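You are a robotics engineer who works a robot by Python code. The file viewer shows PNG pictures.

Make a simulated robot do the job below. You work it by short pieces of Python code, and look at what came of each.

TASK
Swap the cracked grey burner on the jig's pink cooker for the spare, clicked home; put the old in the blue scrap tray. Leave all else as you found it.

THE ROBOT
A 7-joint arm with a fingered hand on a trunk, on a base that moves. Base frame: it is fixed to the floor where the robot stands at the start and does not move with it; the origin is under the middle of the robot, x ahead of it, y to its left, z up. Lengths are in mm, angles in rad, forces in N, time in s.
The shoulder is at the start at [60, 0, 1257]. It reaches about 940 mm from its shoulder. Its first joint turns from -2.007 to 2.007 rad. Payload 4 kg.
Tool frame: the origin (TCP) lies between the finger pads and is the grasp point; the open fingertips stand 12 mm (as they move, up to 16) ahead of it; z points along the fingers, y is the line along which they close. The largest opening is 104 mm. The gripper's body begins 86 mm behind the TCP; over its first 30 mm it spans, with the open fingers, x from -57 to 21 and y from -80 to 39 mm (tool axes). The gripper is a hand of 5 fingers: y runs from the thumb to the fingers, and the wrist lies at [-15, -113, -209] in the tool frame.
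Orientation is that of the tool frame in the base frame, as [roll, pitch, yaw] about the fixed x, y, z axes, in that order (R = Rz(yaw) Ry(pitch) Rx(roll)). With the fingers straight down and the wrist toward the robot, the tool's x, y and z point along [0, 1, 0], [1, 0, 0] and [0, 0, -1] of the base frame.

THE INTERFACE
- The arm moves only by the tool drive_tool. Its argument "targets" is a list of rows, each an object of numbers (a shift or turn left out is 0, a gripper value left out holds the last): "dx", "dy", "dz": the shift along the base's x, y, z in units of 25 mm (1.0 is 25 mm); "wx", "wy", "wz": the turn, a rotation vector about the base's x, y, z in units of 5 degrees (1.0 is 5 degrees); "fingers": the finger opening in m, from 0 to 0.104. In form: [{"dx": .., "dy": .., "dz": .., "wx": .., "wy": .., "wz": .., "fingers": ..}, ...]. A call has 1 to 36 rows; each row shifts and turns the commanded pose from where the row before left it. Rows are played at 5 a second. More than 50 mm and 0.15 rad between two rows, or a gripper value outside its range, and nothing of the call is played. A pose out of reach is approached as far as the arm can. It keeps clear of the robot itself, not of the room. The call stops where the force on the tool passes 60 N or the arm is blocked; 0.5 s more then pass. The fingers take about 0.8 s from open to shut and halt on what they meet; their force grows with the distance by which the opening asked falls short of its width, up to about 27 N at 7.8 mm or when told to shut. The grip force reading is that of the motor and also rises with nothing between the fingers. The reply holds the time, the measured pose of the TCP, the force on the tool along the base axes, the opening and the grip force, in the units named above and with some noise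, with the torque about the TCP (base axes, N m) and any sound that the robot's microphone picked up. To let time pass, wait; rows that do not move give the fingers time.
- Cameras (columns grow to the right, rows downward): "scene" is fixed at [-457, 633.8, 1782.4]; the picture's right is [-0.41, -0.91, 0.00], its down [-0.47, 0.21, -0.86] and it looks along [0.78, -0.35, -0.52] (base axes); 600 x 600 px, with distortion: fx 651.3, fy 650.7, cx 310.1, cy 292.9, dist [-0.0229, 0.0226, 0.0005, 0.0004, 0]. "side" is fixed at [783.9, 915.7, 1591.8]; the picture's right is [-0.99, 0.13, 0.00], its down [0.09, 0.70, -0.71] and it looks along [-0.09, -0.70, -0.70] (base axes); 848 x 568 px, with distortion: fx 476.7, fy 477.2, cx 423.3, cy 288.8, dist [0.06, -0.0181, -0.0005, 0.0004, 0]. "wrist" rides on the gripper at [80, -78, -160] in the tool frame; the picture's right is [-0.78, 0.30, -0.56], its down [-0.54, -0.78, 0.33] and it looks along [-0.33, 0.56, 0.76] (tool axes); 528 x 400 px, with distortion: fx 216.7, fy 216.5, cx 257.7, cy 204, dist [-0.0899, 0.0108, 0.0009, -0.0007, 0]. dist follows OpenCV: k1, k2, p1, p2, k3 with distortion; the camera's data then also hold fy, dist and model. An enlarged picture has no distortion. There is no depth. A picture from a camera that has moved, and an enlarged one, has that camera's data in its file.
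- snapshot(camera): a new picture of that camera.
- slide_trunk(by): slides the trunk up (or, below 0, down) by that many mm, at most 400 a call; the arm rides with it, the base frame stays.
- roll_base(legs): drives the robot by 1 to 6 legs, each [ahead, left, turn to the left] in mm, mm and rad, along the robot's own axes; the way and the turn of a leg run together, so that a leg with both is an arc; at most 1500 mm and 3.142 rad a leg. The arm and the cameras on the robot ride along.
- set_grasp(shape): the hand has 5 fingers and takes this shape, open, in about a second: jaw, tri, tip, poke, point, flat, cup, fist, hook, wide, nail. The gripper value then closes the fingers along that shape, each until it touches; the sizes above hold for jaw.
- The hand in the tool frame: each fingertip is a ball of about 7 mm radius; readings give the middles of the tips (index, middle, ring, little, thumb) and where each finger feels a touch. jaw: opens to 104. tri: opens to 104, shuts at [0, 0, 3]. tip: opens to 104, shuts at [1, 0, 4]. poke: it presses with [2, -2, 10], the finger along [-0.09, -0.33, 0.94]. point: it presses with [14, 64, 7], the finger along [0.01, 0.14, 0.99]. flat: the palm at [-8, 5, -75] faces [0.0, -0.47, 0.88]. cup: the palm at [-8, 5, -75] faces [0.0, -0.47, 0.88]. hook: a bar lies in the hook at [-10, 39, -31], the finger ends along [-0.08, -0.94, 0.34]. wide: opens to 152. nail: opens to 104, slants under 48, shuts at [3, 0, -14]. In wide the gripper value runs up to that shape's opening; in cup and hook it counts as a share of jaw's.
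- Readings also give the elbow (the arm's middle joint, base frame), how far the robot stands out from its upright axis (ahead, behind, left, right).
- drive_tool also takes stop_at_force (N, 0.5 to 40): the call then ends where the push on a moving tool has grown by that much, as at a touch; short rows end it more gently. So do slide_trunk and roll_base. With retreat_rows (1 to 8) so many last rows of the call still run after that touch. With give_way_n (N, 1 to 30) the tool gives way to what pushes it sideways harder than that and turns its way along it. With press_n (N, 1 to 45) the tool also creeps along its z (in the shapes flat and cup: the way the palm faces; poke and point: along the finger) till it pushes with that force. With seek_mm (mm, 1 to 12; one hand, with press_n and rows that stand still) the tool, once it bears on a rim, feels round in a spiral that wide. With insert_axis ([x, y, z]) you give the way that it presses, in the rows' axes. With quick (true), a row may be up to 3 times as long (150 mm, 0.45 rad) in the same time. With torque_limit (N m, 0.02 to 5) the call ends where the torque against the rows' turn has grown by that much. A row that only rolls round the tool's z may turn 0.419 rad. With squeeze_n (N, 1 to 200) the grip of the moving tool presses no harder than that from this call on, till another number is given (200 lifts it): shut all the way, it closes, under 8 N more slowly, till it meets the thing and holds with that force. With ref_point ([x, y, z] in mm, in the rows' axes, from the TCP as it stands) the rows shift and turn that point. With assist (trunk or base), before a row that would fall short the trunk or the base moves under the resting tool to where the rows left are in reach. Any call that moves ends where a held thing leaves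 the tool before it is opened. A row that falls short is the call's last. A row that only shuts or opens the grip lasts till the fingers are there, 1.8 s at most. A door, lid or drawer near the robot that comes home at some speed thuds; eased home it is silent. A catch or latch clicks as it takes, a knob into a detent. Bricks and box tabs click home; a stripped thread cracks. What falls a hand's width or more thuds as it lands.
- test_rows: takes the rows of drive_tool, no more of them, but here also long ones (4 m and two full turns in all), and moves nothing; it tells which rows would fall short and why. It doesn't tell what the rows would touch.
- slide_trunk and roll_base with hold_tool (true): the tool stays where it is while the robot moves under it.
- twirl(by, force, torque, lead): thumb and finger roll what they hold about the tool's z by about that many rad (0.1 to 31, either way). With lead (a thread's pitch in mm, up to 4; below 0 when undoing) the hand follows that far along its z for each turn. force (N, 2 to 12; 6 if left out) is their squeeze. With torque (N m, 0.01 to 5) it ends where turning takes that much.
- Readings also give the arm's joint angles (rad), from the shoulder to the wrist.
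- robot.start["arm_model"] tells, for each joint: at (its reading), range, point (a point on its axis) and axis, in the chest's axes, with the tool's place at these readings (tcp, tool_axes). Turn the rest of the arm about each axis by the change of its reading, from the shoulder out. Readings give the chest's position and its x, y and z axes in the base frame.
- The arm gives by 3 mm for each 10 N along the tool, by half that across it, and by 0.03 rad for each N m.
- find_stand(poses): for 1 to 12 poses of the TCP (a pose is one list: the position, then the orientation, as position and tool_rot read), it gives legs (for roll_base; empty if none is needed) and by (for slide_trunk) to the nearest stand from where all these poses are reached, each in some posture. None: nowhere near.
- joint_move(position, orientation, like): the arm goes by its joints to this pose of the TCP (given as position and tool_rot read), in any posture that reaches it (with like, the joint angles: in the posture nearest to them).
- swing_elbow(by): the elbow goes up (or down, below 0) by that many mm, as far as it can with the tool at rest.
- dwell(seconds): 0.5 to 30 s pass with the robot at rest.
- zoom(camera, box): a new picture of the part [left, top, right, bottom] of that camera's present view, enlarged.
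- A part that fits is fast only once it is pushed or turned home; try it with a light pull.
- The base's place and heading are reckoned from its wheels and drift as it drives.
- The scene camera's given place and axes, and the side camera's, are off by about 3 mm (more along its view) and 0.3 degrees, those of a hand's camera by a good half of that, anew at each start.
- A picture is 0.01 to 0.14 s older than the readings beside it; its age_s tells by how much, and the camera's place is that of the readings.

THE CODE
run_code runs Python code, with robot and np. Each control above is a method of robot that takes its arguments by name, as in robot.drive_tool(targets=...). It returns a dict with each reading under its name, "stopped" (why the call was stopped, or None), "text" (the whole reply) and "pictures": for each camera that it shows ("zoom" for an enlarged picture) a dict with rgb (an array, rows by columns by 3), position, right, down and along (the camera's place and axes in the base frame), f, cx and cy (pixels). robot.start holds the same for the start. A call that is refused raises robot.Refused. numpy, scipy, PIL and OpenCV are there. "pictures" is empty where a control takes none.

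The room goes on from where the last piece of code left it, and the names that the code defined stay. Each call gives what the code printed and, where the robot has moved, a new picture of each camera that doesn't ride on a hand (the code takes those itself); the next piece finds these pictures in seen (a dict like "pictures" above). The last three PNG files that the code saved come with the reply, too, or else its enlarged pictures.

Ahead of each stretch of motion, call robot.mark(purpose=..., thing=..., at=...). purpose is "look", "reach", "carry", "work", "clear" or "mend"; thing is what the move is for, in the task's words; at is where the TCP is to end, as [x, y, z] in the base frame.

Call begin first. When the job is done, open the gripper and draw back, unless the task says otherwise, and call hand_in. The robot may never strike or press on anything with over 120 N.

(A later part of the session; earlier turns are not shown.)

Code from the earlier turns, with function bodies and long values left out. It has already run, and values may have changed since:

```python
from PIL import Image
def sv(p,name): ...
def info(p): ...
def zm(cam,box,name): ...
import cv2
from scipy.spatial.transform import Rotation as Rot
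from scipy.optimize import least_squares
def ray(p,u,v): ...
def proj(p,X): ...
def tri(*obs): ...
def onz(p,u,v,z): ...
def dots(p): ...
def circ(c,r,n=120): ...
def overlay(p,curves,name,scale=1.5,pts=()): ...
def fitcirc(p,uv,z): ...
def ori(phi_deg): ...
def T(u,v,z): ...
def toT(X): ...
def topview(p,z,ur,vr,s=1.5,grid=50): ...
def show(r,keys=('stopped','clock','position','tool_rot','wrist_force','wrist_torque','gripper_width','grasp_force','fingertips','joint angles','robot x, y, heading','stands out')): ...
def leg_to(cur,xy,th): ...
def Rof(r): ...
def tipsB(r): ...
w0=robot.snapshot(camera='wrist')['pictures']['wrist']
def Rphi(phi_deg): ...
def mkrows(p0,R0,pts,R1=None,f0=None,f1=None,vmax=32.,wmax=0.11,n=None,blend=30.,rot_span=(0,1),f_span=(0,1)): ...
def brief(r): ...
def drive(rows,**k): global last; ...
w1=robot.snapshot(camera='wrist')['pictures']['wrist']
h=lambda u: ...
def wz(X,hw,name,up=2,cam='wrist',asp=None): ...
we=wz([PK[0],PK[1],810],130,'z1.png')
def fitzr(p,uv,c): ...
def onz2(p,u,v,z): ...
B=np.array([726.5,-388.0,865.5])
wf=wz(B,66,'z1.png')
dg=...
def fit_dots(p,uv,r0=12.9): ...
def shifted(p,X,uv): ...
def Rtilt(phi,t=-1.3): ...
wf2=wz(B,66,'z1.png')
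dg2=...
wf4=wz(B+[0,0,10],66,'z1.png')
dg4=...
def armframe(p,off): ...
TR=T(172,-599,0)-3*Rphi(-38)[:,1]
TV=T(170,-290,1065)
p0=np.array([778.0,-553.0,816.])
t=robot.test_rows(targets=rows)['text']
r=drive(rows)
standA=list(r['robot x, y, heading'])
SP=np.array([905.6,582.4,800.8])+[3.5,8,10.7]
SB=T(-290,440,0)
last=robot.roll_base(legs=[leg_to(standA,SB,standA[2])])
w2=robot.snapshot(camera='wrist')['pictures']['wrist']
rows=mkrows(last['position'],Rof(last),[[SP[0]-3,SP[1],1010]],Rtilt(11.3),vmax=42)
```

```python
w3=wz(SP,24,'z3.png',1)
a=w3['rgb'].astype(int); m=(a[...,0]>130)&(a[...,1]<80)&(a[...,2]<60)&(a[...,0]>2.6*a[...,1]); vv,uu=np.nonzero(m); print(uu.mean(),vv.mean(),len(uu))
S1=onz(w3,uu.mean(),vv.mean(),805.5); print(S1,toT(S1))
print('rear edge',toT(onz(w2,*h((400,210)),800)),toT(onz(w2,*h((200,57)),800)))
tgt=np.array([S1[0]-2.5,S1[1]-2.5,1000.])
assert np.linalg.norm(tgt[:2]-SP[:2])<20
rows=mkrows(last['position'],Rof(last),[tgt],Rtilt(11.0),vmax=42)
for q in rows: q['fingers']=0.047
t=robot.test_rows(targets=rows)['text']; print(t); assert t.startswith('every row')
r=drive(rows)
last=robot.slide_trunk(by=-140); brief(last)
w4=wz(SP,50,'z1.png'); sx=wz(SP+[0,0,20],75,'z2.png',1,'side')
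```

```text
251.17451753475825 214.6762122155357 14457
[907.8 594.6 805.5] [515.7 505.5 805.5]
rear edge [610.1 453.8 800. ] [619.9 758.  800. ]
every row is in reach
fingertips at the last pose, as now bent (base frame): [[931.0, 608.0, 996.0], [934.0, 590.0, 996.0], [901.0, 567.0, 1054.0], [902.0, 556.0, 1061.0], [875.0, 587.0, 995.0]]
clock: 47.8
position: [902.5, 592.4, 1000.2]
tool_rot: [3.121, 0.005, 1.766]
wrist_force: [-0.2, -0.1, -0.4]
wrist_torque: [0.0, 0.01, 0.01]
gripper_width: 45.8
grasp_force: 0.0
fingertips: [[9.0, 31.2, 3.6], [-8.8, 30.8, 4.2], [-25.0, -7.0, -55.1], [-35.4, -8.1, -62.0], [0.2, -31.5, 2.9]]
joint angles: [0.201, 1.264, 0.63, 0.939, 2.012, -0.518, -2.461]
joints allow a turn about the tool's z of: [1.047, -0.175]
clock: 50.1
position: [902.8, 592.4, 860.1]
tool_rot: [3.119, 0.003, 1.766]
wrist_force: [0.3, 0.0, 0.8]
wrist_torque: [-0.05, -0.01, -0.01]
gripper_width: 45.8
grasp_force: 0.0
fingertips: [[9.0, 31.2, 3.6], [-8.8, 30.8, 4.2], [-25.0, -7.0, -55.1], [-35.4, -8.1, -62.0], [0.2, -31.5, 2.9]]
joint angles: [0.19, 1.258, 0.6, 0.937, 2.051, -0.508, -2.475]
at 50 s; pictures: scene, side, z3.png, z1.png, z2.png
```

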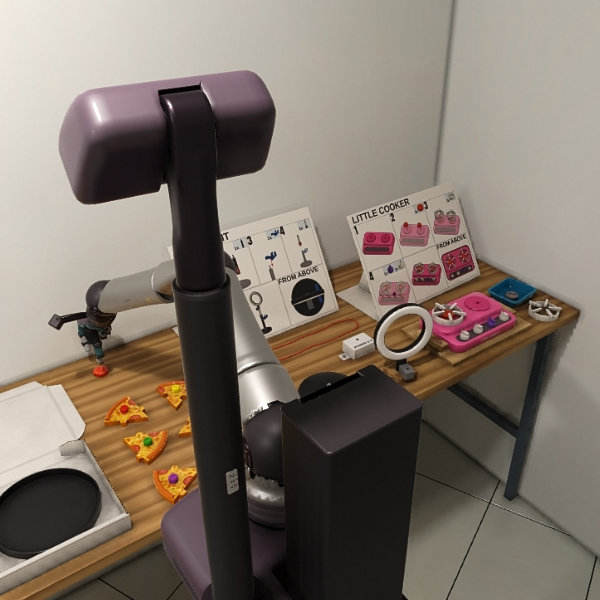

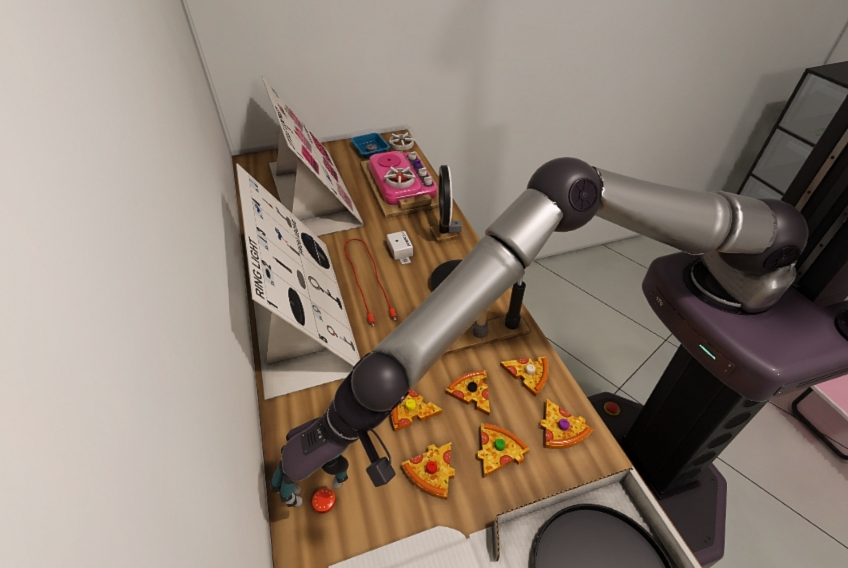

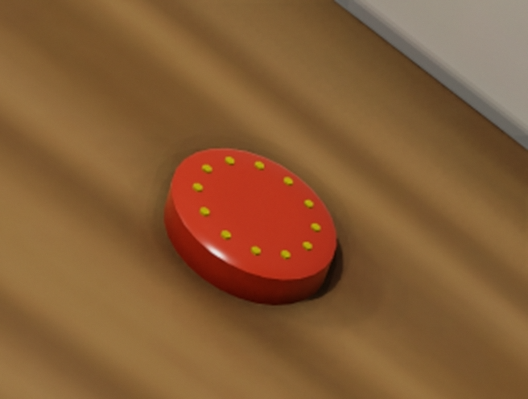

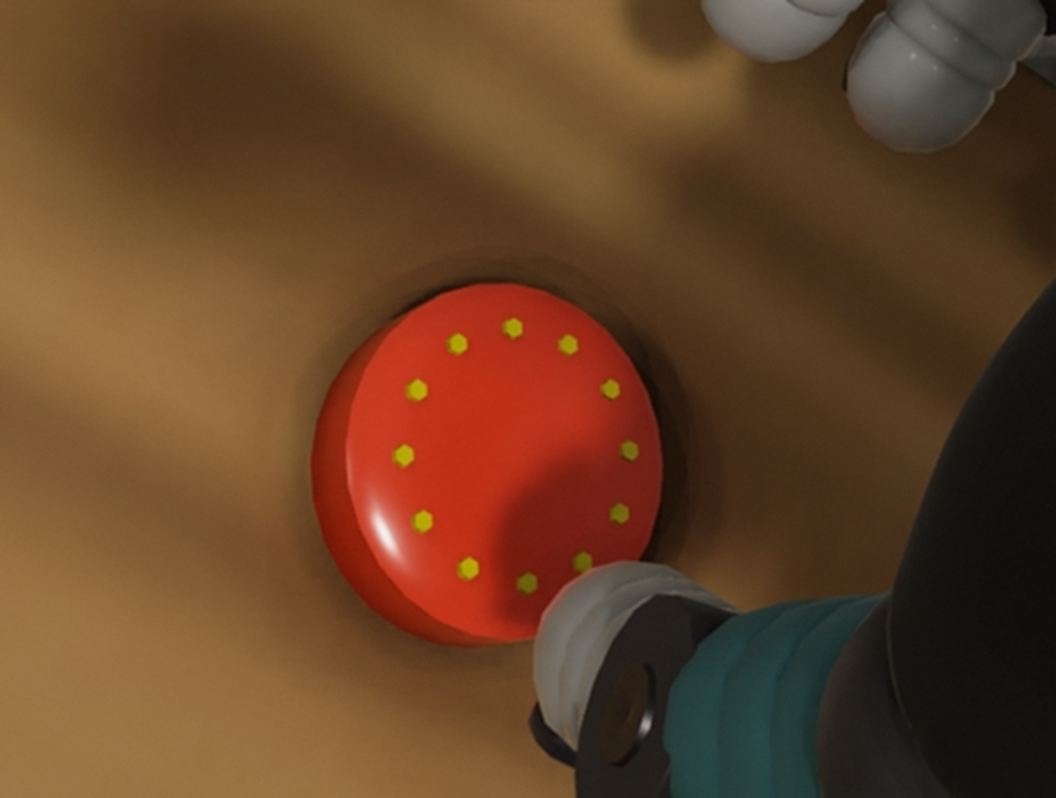

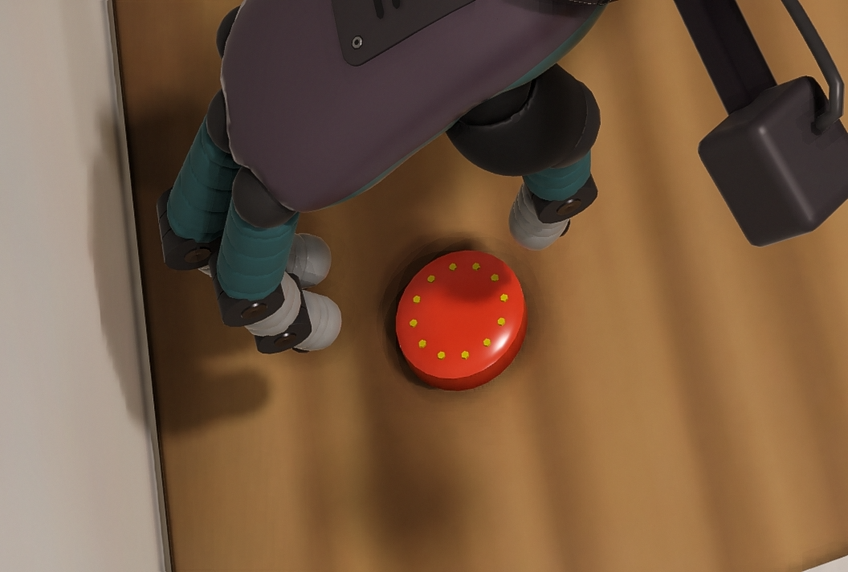

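```python
def dots(p):
    a=p['rgb'].astype(float); m=((a[...,1]>0.62*a[...,0])&(a[...,2]<0.3*a[...,1])&(a[...,0]>70)).astype('uint8')
    n,l,s,c=cv2.connectedComponentsWithStats(m); s=s[1:]; c=c[1:]; k=(s[:,4]>12)&(s[:,4]<900); return c[k],s[k,4]
Rc=np.array([w1['right'],w1['down'],w1['along']]).T
Ms=[];Cs=[]
for p,pos,rot in ((w0,[533.0,-523.5,1014.0],[3.14,-0.002,1.771]),(w1,[730.4,-384.0,924.6],[-3.141,-0.002,1.771]),(wf,[726.5,-386.4,887.9],[-3.14,-0.001,1.758]),(wf2,[725.1,-389.1,865.6],[3.124,0.003,1.762]),(wf4,[726.5,-388.2,885.4],[3.123,0.003,1.76]),(we,[674.7,-581.1,833.3],[3.14,0.005,0.737]),(w4,last['position'],last['tool_rot']),(w2,[632.0,331.9,1065.4],[3.116,-0.007,1.755])):
    R=Rot.from_euler('xyz',rot).as_matrix(); Cs.append((np.array(p['position'])-pos)@R); Ms.append(R.T@np.array([p['right'],p['down'],p['along']]).T)
print(np.round(Cs,1)); CM=np.mean(Cs,0); RM=Rot.from_matrix(np.array(Ms)).mean().as_matrix(); print(CM,RM.T.round(3))
def cam2tool(p,X): return (CM+RM@(np.array([p['right'],p['down'],p['along']])@(np.array(X)-p['position']))).round(2)
def tcp_of(p):
    R=np.array([p['right'],p['down'],p['along']]).T@RM.T; return np.array(p['position'])-R@CM,R
for p,dd in ((wf,dg),(wf2,dg2),(wf4,dg4)):
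    X,e=fit_dots(p,[h(u) for u in dd]); print('grey',X,cam2tool(p,X),tcp_of(p)[0].round(1))
c,s=dots(w4); print(len(c),s); c=c[s>0.8*np.median(s)]
X,e=fit_dots(w4,c); print('spare',X,e,cam2tool(w4,X),tcp_of(w4)[0].round(1)); print(fitcirc(w4,c,811.3))
```

```text
[[  80.6  -76.9 -158.1]
 [  79.   -76.1 -159. ]
 [  80.5  -76.1 -159.1]
 [  81.   -77.1 -158.7]
 [  79.1  -79.3 -160.4]
 [  80.   -77.3 -159.7]
 [  78.8  -75.6 -161.1]
 [  81.2  -77.9 -159.6]]
[  80.0124404   -77.03788992 -159.46434547] [[-0.776  0.296 -0.557]
 [-0.535 -0.777  0.332]
 [-0.335  0.555  0.761]]
grey [ 728.74 -385.24  866.  ] [ 0.17  1.23 21.64] [ 727.6 -385.6  887.6]
grey [ 727.43 -386.48  865.71] [ 1.09  2.6  -0.73] [ 725.1 -388.   864.9]
grey [ 726.53 -388.44  886.39] [0.66 1.77 0.24] [ 724.9 -389.4  886.6]
12 [64 68 60 71 55 56 75 60 79 64 78 66]
spare [902.7  589.43 812.61] 0.06 [-1.56 -2.49 48.82] [903.9 591.4 861.5]
(array([903.3, 589. ,  13. ]), np.float64(0.07))
at 50 s; pictures: none, as the robot has not moved
```

```python
d=tcp_of(w4)[1]@(cam2tool(w4,X)-np.array([0.8,2.0,0])); print(d)
robot.mark(purpose='reach',thing='spare red burner',at=[float(x) for x in np.array(last['position'])+d])
p0=np.array(last['position'])
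rows=mkrows(p0,Rof(last),[p0+[d[0],d[1],-28],p0+[d[0],d[1],-40]],n=5,blend=10)
t=robot.test_rows(targets=rows+[dict(dz=-15/25)])['text']; print(t); assert t.startswith('every row')
r=drive(rows)
r=drive([dict(dz=-2/25)]*2+[dict(dz=-1.5/25)]*7,stop_at_force=2.5)
print(tipsB(last).round(1))
w5=wz(X,66,'z1.png'); sx=wz(SP,60,'z2.png',1,'side')
c,s=dots(w5); print(len(c),s); c=c[s>0.7*np.median(s)]
X5,e=fit_dots(w5,c); print('spare',X5,e,cam2tool(w5,X5))
```

```text
[ -2.99772977  -3.14283205 -48.88759928]
every row is in reach
fingertips at the last pose, as now bent (base frame): [[930.0, 604.0, 801.0], [933.0, 587.0, 801.0], [897.0, 563.0, 859.0], [898.0, 552.0, 866.0], [870.0, 584.0, 801.0]]
clock: 51.4
position: [900.5, 589.9, 819.9]
tool_rot: [3.121, 0.003, 1.766]
wrist_force: [0.2, 0.0, 0.2]
wrist_torque: [0.0, -0.02, 0.01]
gripper_width: 45.8
grasp_force: 0.1
fingertips: [[9.0, 31.2, 3.6], [-8.8, 30.8, 4.2], [-25.0, -7.0, -55.1], [-35.4, -8.1, -62.0], [0.2, -31.5, 2.9]]
joint angles: [0.178, 1.318, 0.562, 0.932, 2.002, -0.447, -2.417]
joints allow a turn about the tool's z of: [1.047, -0.175]
clock: 53.3
position: [900.0, 591.1, 812.4]
tool_rot: [3.121, 0.003, 1.766]
wrist_force: [-0.1, 0.1, 0.9]
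wrist_torque: [0.01, 0.0, -0.01]
gripper_width: 45.8
grasp_force: 0.0
fingertips: [[9.0, 31.2, 3.6], [-8.8, 30.8, 4.2], [-25.0, -7.0, -55.1], [-35.4, -8.1, -62.0], [0.2, -31.5, 2.9]]
touch: [-, -, -, -, [2.9, -34.7, 11.8]]
joint angles: [0.175, 1.333, 0.56, 0.922, 1.993, -0.442, -2.414]
joints allow a turn about the tool's z of: [1.047, -0.175]
stopped in row 7: the force on the tool changed by as much as was asked; the commanded pose now lies on the row's line, as far along as the tool got
[[928.9 606.  809.4]
 [932.  588.4 808.9]
 [896.8 565.2 867.4]
 [897.6 554.7 874.3]
 [869.1 585.2 808.9]]
12 [44 51 39 51 33 51 38 55 46 53 48 54]
spare [902.48 589.9  812.58] 0.06 [0.2  1.81 0.69]
at 53 s; pictures: scene, side, z1.png, z2.png
```

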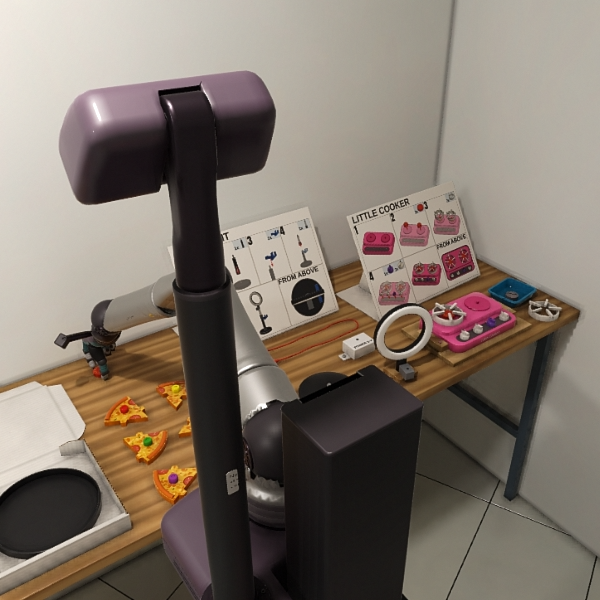

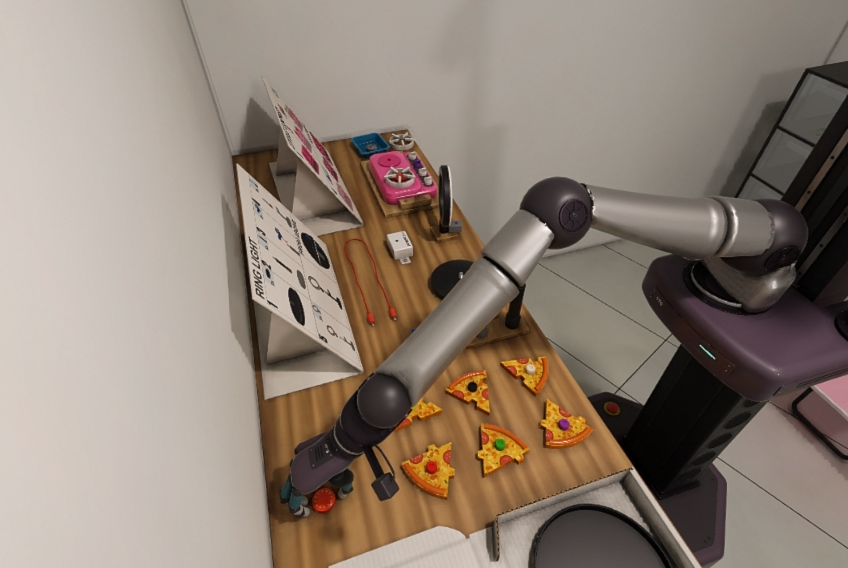

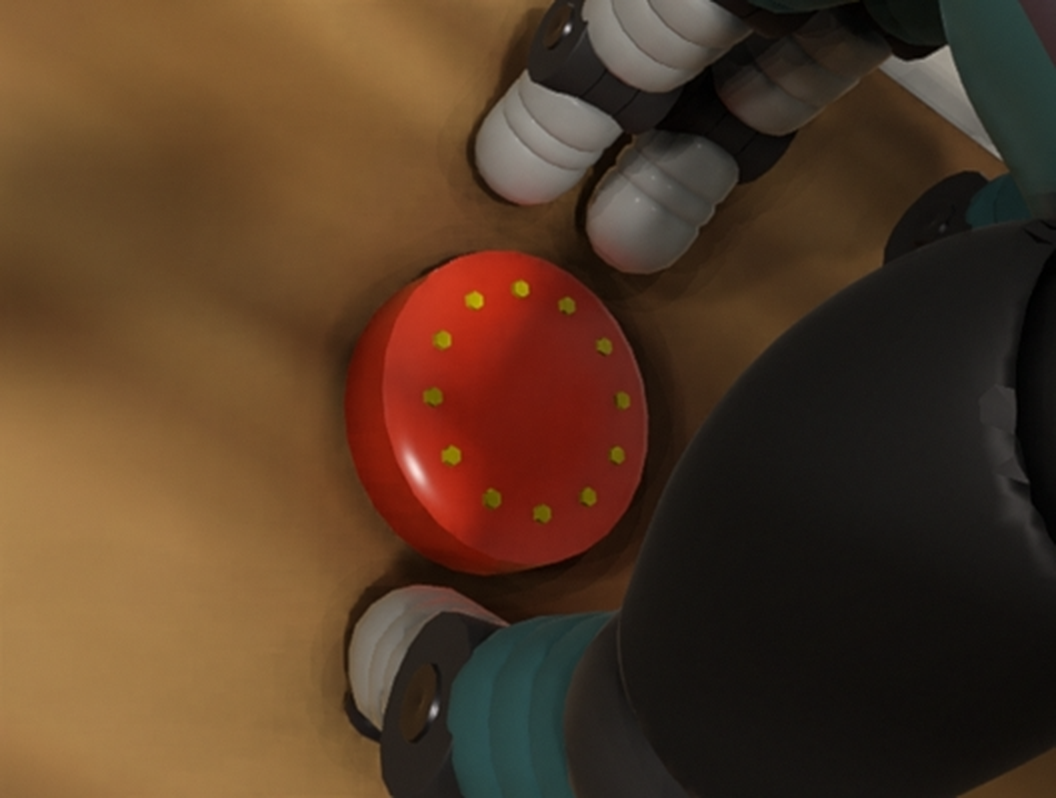

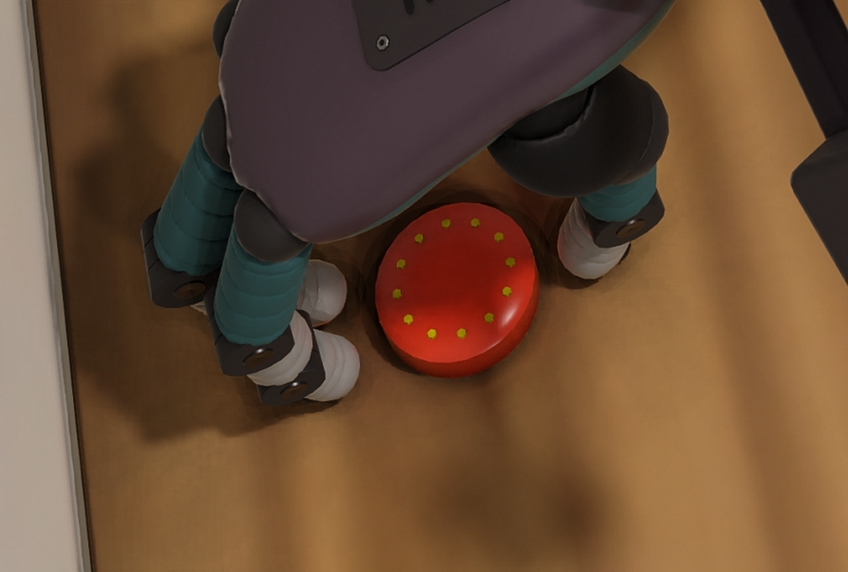

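```python
r=drive([dict(fingers=0.0),dict(),dict()],squeeze_n=20,press_n=2.5)
print(tipsB(last).round(1))
w6=wz(X5,66,'z1.png'); sx=wz(SP,60,'z2.png',1,'side')
c,s=dots(w6); print(len(c),s); c=c[s>0.7*np.median(s)]
X6,e=fit_dots(w6,c); print('spare',X6,e,cam2tool(w6,X6))
```

```text
clock: 55.5
position: [900.5, 589.3, 812.0]
tool_rot: [3.121, 0.003, 1.766]
wrist_force: [0.6, 0.5, 2.7]
mean force: [0.74, 0.16, 2.96]
wrist_torque: [0.05, 0.03, 0.0]
gripper_width: 25.4
grasp_force: 19.8
fingertips: [[8.0, 18.6, 4.4], [-9.8, 19.7, 4.5], [-25.6, -5.6, -63.3], [-37.0, -6.1, -69.9], [0.2, -22.7, 2.1]]
touch: [[7.0, 14.2, 3.9], [-8.2, 15.6, 3.7], -, -, [-0.7, -19.9, 3.2]]
joint angles: [0.176, 1.332, 0.559, 0.923, 1.991, -0.438, -2.41]
joints allow a turn about the tool's z of: [1.047, -0.175]
[[917.3 600.8 808. ]
 [921.8 583.5 807.9]
 [898.7 563.  875.2]
 [900.2 551.7 881.9]
 [878.2 585.1 809.4]]
12 [50 52 33 52 28 46 30 34 52 49 48 45]
spare [902.47 588.58 811.71] 0.05 [-0.6   1.06  0.72]
at 56 s; pictures: scene, side, z1.png, z2.png
```

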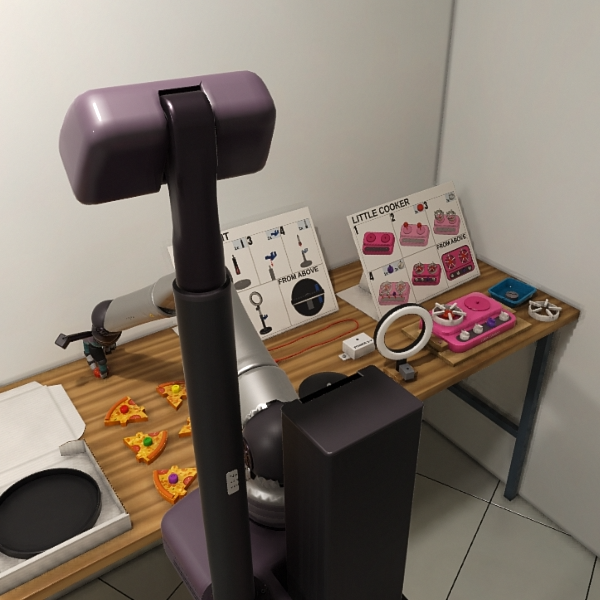

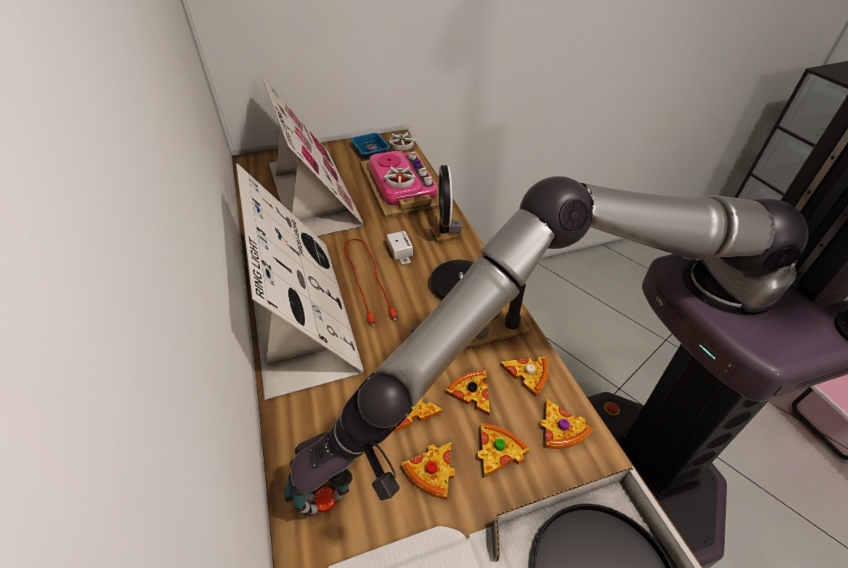

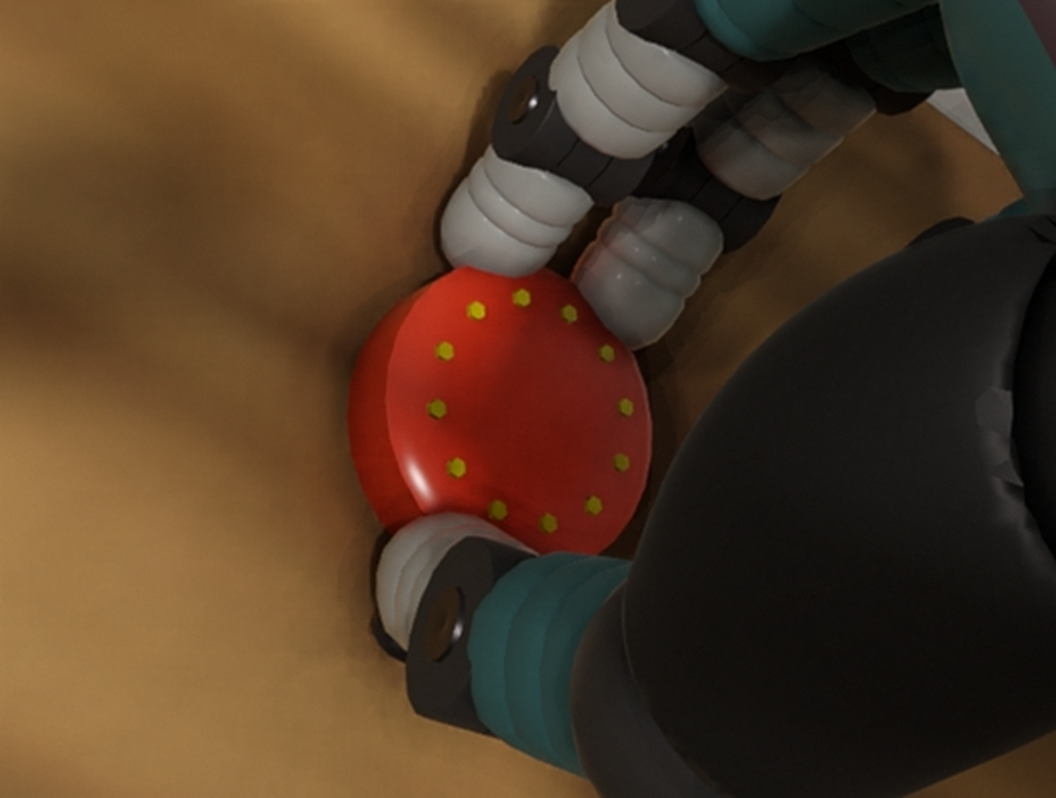

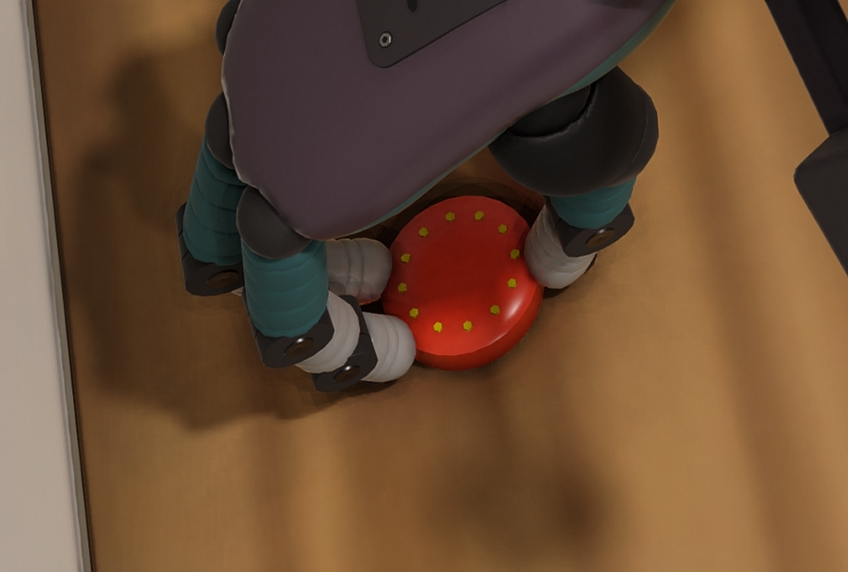

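```python
robot.mark(purpose='carry',thing='spare red burner to the cooker',at=[726,-388,886])
last=robot.slide_trunk(by=140); brief(last)
w7=wz(last['position'],66,'z1.png')
def fit_dots6(p,uv,r0=12.9):
    X,_=fit_dots(p,uv); P=np.array([onz2(p,u,v,X[2]) for u,v in uv])-X; ang=np.arctan2(P[:,1],P[:,0]); a0=np.angle(np.exp(12j*ang).mean())/12
    k=np.round((ang-a0)/(np.pi/6)); 
    def res(q):
        M=np.stack([r0*np.cos(k*np.pi/6),r0*np.sin(k*np.pi/6),0*k],1); R=Rot.from_rotvec([q[3],q[4],0]).as_matrix()@Rot.from_rotvec([0,0,q[5]]).as_matrix()
        return (proj(p,M@R.T+q[:3])-uv).ravel()
    r=least_squares(res,[*X,0,0,a0]); return r.x[:3].round(2),np.degrees(r.x[3:5]).round(1),np.abs(r.fun).max().round(2)
for p in (w5,w6,w7):
    c,s=dots(p); c=c[s>0.6*np.median(s)]; f=fit_dots6(p,c); print(len(c),f,cam2tool(p,f[0]))
```

```text
clock: 57.8
position: [902.0, 590.0, 950.0]
tool_rot: [3.119, 0.003, 1.766]
wrist_force: [0.9, -0.6, 0.4]
wrist_torque: [0.0, -0.01, 0.0]
gripper_width: 25.2
grasp_force: 19.7
fingertips: [[8.0, 18.6, 4.4], [-9.8, 19.7, 4.5], [-25.0, -5.2, -64.7], [-36.9, -5.7, -69.5], [0.2, -22.7, 2.1]]
touch: [[6.2, 14.3, 3.3], [-7.5, 16.2, 4.3], -, -, [-0.7, -17.8, 2.5]]
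joint angles: [0.171, 1.337, 0.548, 0.918, 2.0, -0.431, -2.412]
12 (array([902.67, 589.79, 812.28]), array([-0.3, -0.1]), np.float64(0.41)) [0.05 1.97 1.  ]
11 (array([902.36, 588.65, 811.89]), array([-0. ,  0.3]), np.float64(0.26)) [-0.51  0.97  0.54]
11 (array([902.79, 588.31, 950.52]), array([-0.7, -0.1]), np.float64(0.31)) [-0.56  0.91  0.71]
at 58 s; pictures: scene, side, z1.png
```

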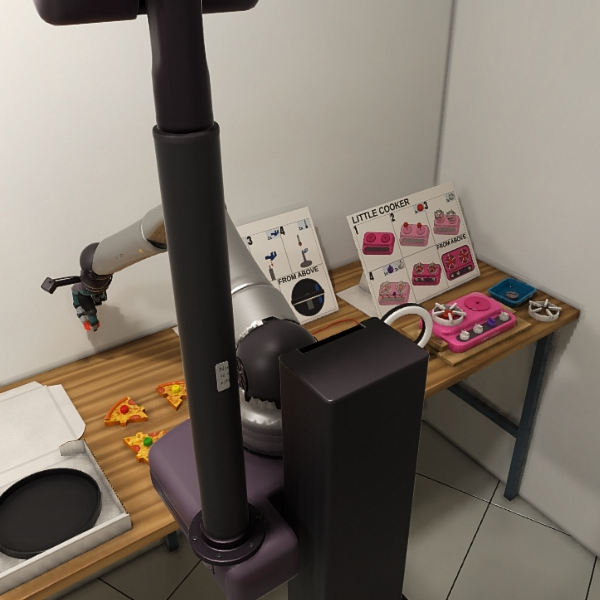

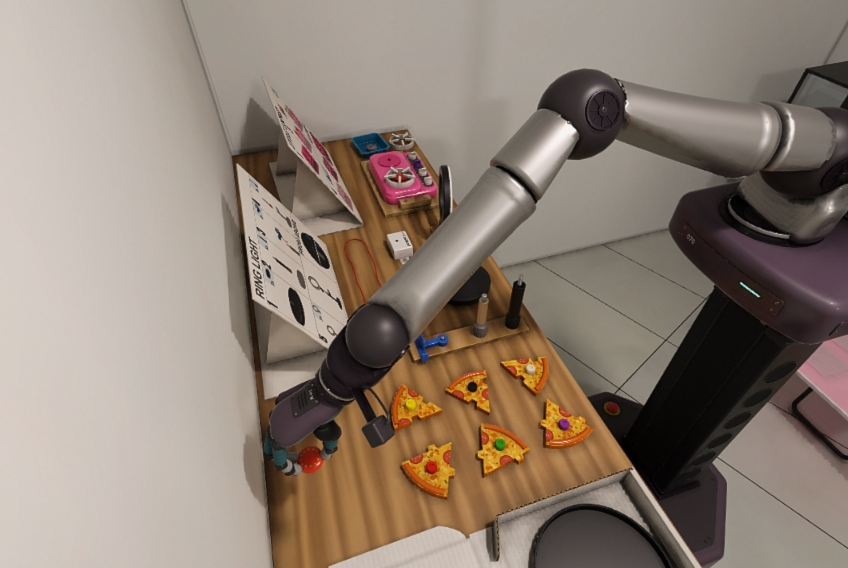

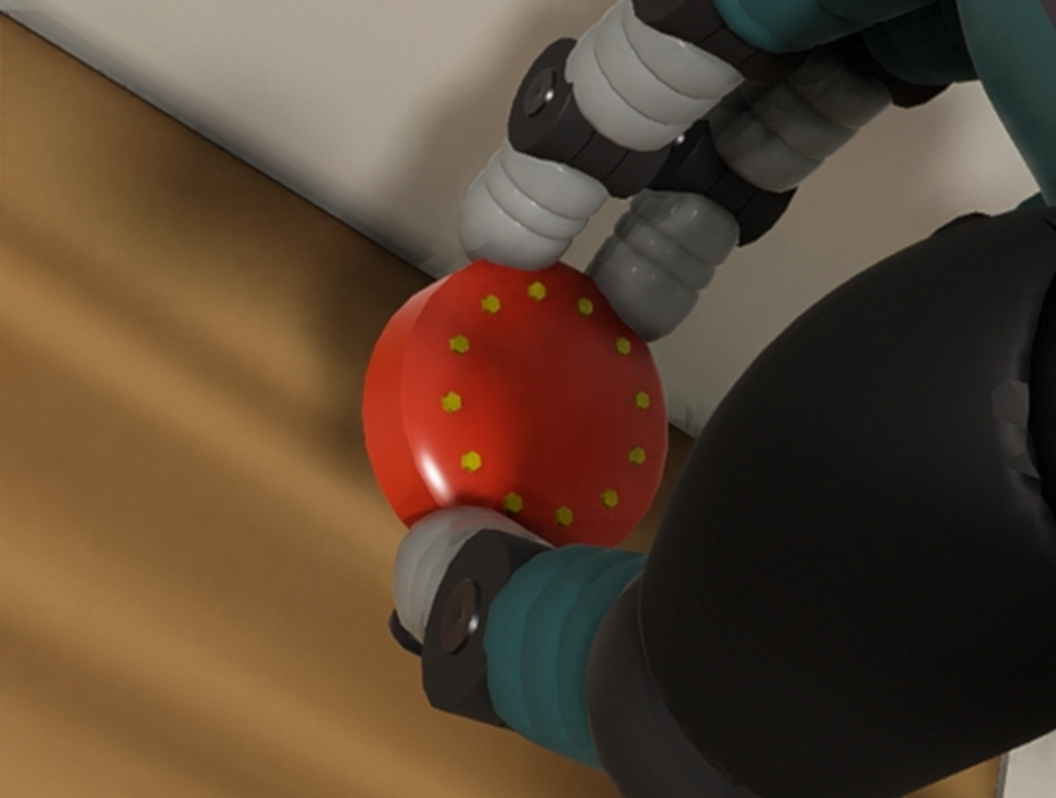

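```python
cur=last['robot x, y, heading']; print(cur)
def rel(st,X): c,s=np.cos(st[2]),np.sin(st[2]); d=np.array(X[:2])-st[:2]; return np.array([c*d[0]+s*d[1],-s*d[0]+c*d[1]])
def absl(st,q): c,s=np.cos(st[2]),np.sin(st[2]); return np.array(st[:2])+[c*q[0]-s*q[1],s*q[0]+c*q[1]]
q=rel(standA,B); tv=np.r_[absl(cur,q),1060]; print(q,toT(tv))
p0=np.array(last['position'])
rows=mkrows(p0,Rof(last),[T(380,420,1035),tv],None,blend=80,vmax=40)
t=robot.test_rows(targets=rows)['text']; print(len(rows),t); assert t.startswith('every row')
r=drive(rows)
cur=last['robot x, y, heading']; leg=leg_to(cur,standA,standA[2]-0.004); print(leg)
last=robot.roll_base(legs=[leg]); print(last['text'])
w8=wz(B-[0,0,8],90,'z1.png')
```

```text
[129.3, 385.1, 0.185]
[ 466.45397888 -274.42881698] [ 176.1  170.7 1060. ]
17 every row is in reach
fingertips at the last pose, as now bent (base frame): [[653.0, 213.0, 1058.0], [658.0, 195.0, 1058.0], [635.0, 175.0, 1126.0], [636.0, 163.0, 1131.0], [614.0, 196.0, 1058.0]]
clock: 62.7
position: [636.3, 200.7, 1059.5]
tool_rot: [3.119, 0.0, 1.767]
wrist_force: [0.2, -0.3, 0.0]
wrist_torque: [0.03, 0.02, 0.0]
gripper_width: 24.7
grasp_force: 20.0
fingertips: [[7.4, 17.7, 4.1], [-7.9, 20.4, 4.2], [-24.8, -4.0, -65.0], [-36.9, -5.7, -69.5], [-1.4, -22.3, 3.0]]
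touch: [[6.2, 14.3, 3.7], [-6.1, 16.0, 4.2], -, -, [-1.0, -18.5, 2.9]]
joint angles: [1.663, 1.089, 1.223, 1.901, 1.876, -0.456, -3.021]
joints allow a turn about the tool's z of: [0.0, 0.0]
[-28.45891470360114, -601.7568400169469, 0.010000000000000009]
clock: 66.2
position: [727.0, -390.6, 1060.8]
tool_rot: [3.12, 0.002, 1.775]
wrist_force: [-0.4, 0.7, -0.5]
wrist_torque: [-0.03, -0.01, -0.02]
gripper_width: 24.8
grasp_force: 19.8
shape: tri
fingertips: [[7.4, 17.7, 4.1], [-9.3, 20.2, 4.5], [-24.8, -4.0, -65.0], [-36.9, -5.7, -69.5], [0.0, -23.2, 2.8]]
touch: [[5.6, 14.2, 4.3], [-6.1, 15.9, 4.3], -, -, [-1.7, -18.2, 3.0]]
joint angles: [1.66, 1.086, 1.223, 1.902, 1.874, -0.456, -3.016]
elbow: [308.3, -510.6, 1422.4]
trunk travel left (down, up): [-838.0, 152.0]
robot x, y, heading: [216.4, -216.9, 0.198]
stands out: [523.0, 276.0, 276.0, 381.0]
chest position: [218.9, -215.9, 1257.7]
chest axes: [[0.9801, 0.1985, -0.0008], [-0.1985, 0.9801, 0.0004], [0.0008, -0.0003, 1.0]]
at 66 s; pictures: scene, side, z1.png
```

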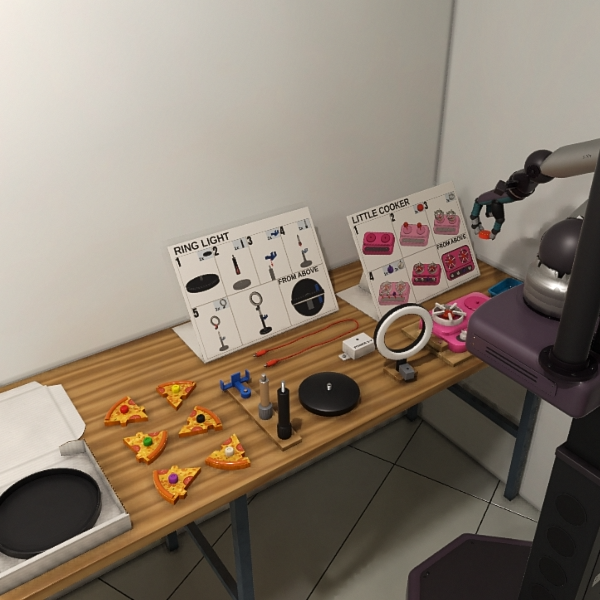

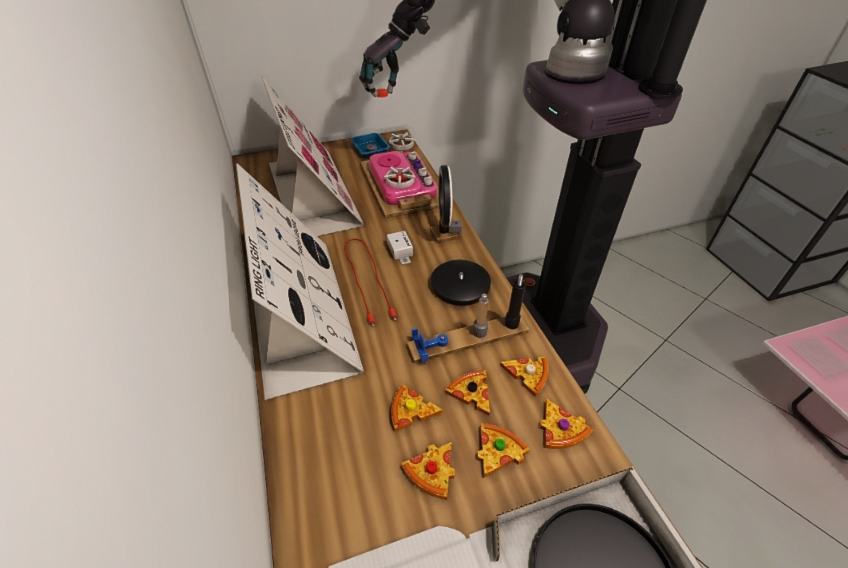

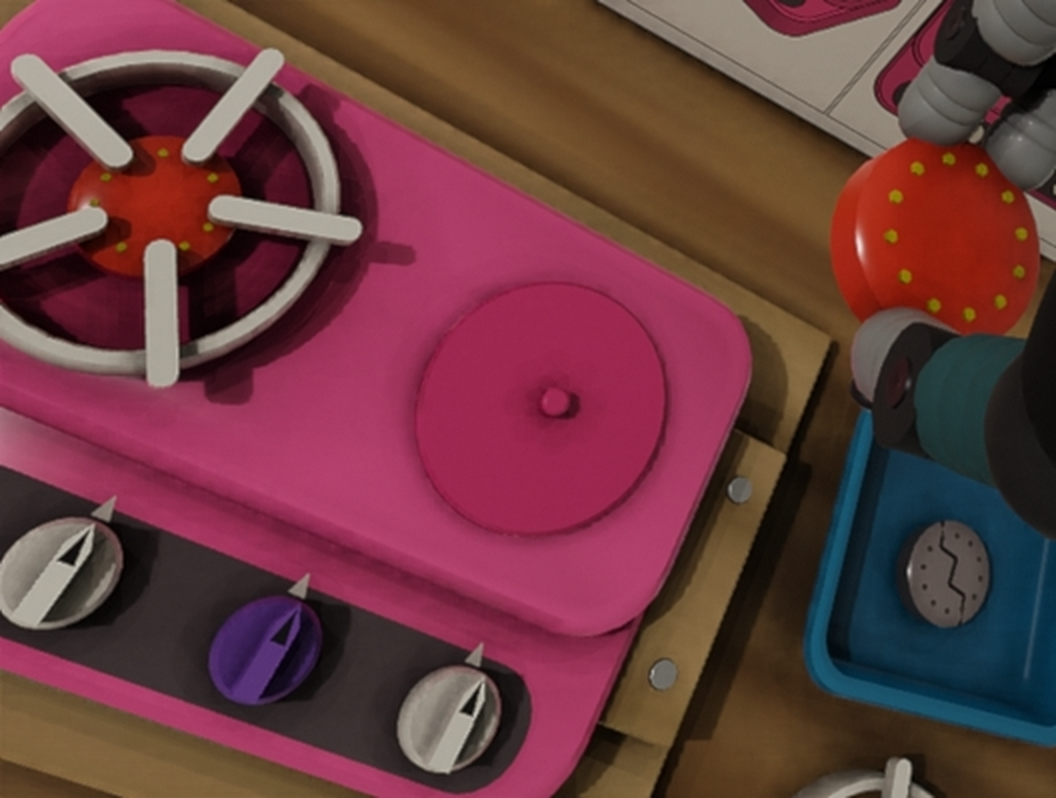

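```python
PG=onz(w8,*h((555,401)),861); print('peg',PG)
print('disc',fitcirc(w8,[h(u) for u in [(417,410),(450,325),(550,282),(630,308),(666,390),(630,485),(535,535),(455,505)]],852.5))
c,s=dots(w8); k=(c[:,0]>420); f=fit_dots6(w8,c[k]); print(f,cam2tool(w8,f[0]))
p0=np.array(last['position']); Rg2=Rof(last)
for ph in (11.5,20,0):
    rows=mkrows(p0,Rof(last),[[PG[0]-0.5,PG[1]-1,900],[PG[0]-0.5,PG[1]-1,862]],Rtilt(ph),vmax=35)
    print(ph,robot.test_rows(targets=rows)['text'])
```

```text
peg [ 718.8 -390.4  861. ]
disc (array([ 719.6, -390.4,   35.5]), np.float64(0.74))
(array([ 729.  , -392.4 , 1061.33]), array([-1. ,  0.1]), np.float64(0.19)) [-0.45  0.49  0.28]
11.5 every row is in reach
fingertips at the last pose, as now bent (base frame): [[735.0, -382.0, 859.0], [741.0, -399.0, 859.0], [719.0, -419.0, 927.0], [719.0, -432.0, 932.0], [697.0, -398.0, 859.0]]
20 would fall short: row 6 (row 6: joint 7 at its end (1 is at the shoulder); short by 15.0 mm and 0.017 rad; another posture of the arm reaches the last pose; with assist the robot looks for a place from which the rows are in reach)
fingertips at the last pose, as now bent (base frame): [[733.0, -380.0, 859.0], [741.0, -395.0, 859.0], [723.0, -419.0, 927.0], [725.0, -431.0, 932.0], [698.0, -402.0, 859.0]]
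0 every row is in reach
fingertips at the last pose, as now bent (base frame): [[737.0, -386.0, 859.0], [739.0, -403.0, 859.0], [714.0, -419.0, 927.0], [712.0, -431.0, 932.0], [696.0, -394.0, 859.0]]
at 66 s; pictures: scene, side
```

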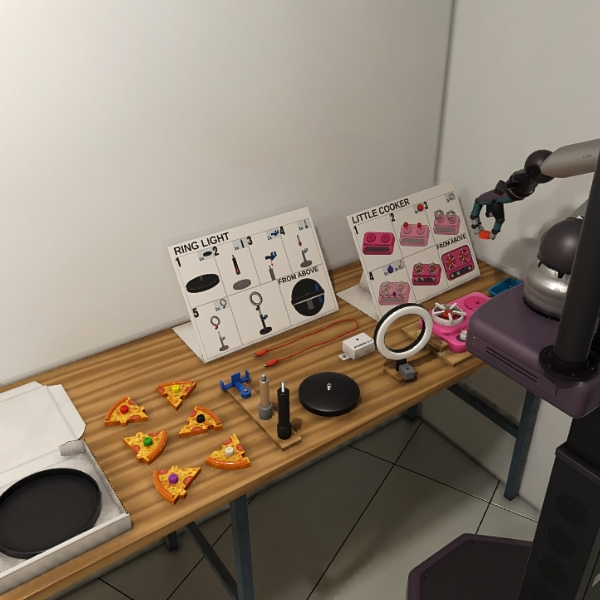

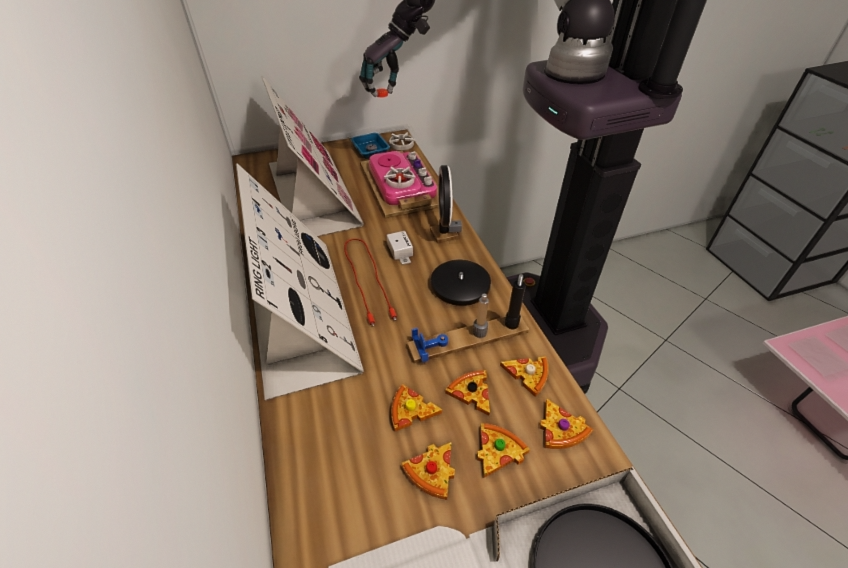

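```python
Rn=Rot.from_rotvec([0,0,np.radians(-17)]).as_matrix()@Rof(last)
tg=np.array([719.2,-390.4,886])-Rn@np.array([-0.5,0.8,0]); print(tg)
robot.mark(purpose='carry',thing='spare red burner onto the cooker peg',at=[float(x) for x in tg])
rows=mkrows(p0,Rof(last),[[tg[0],tg[1],930],tg],Rn,vmax=32,rot_span=(0,0.7))
t=robot.test_rows(targets=rows)['text']; print(len(rows),t); assert t.startswith('every row')
r=drive(rows); print(r['elbow'])
w9=wz(B+[-7,-2,10],66,'z1.png'); s9=zm('side',[368,138,410,168],'z2.png'); c9=zm('scene',[455,268,505,318],'z3.png')
```

```text
[ 718.44978786 -389.82829391  885.98172725]
8 every row is in reach
fingertips at the last pose, as now bent (base frame): [[738.0, -386.0, 883.0], [738.0, -403.0, 883.0], [711.0, -417.0, 951.0], [708.0, -428.0, 956.0], [696.0, -390.0, 883.0]]
clock: 68.3
position: [718.9, -391.8, 887.3]
tool_rot: [3.122, -0.001, 1.48]
wrist_force: [0.4, 1.0, -0.4]
wrist_torque: [-0.01, -0.01, -0.01]
gripper_width: 24.8
grasp_force: 20.1
fingertips: [[7.4, 17.7, 4.1], [-9.3, 20.2, 4.5], [-24.8, -4.0, -65.0], [-36.9, -5.7, -69.5], [0.0, -23.2, 2.8]]
touch: [[6.8, 13.5, 3.7], [-7.3, 15.4, 4.3], -, -, [-1.3, -18.0, 3.8]]
joint angles: [1.559, 1.489, 0.981, 1.89, 0.689, -0.553, -1.934]
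joints allow a turn about the tool's z of: [3.84, -3.316]
[348.8, -546.2, 1289.4]
at 68 s; pictures: scene, side, z1.png, z2.png, z3.png
```

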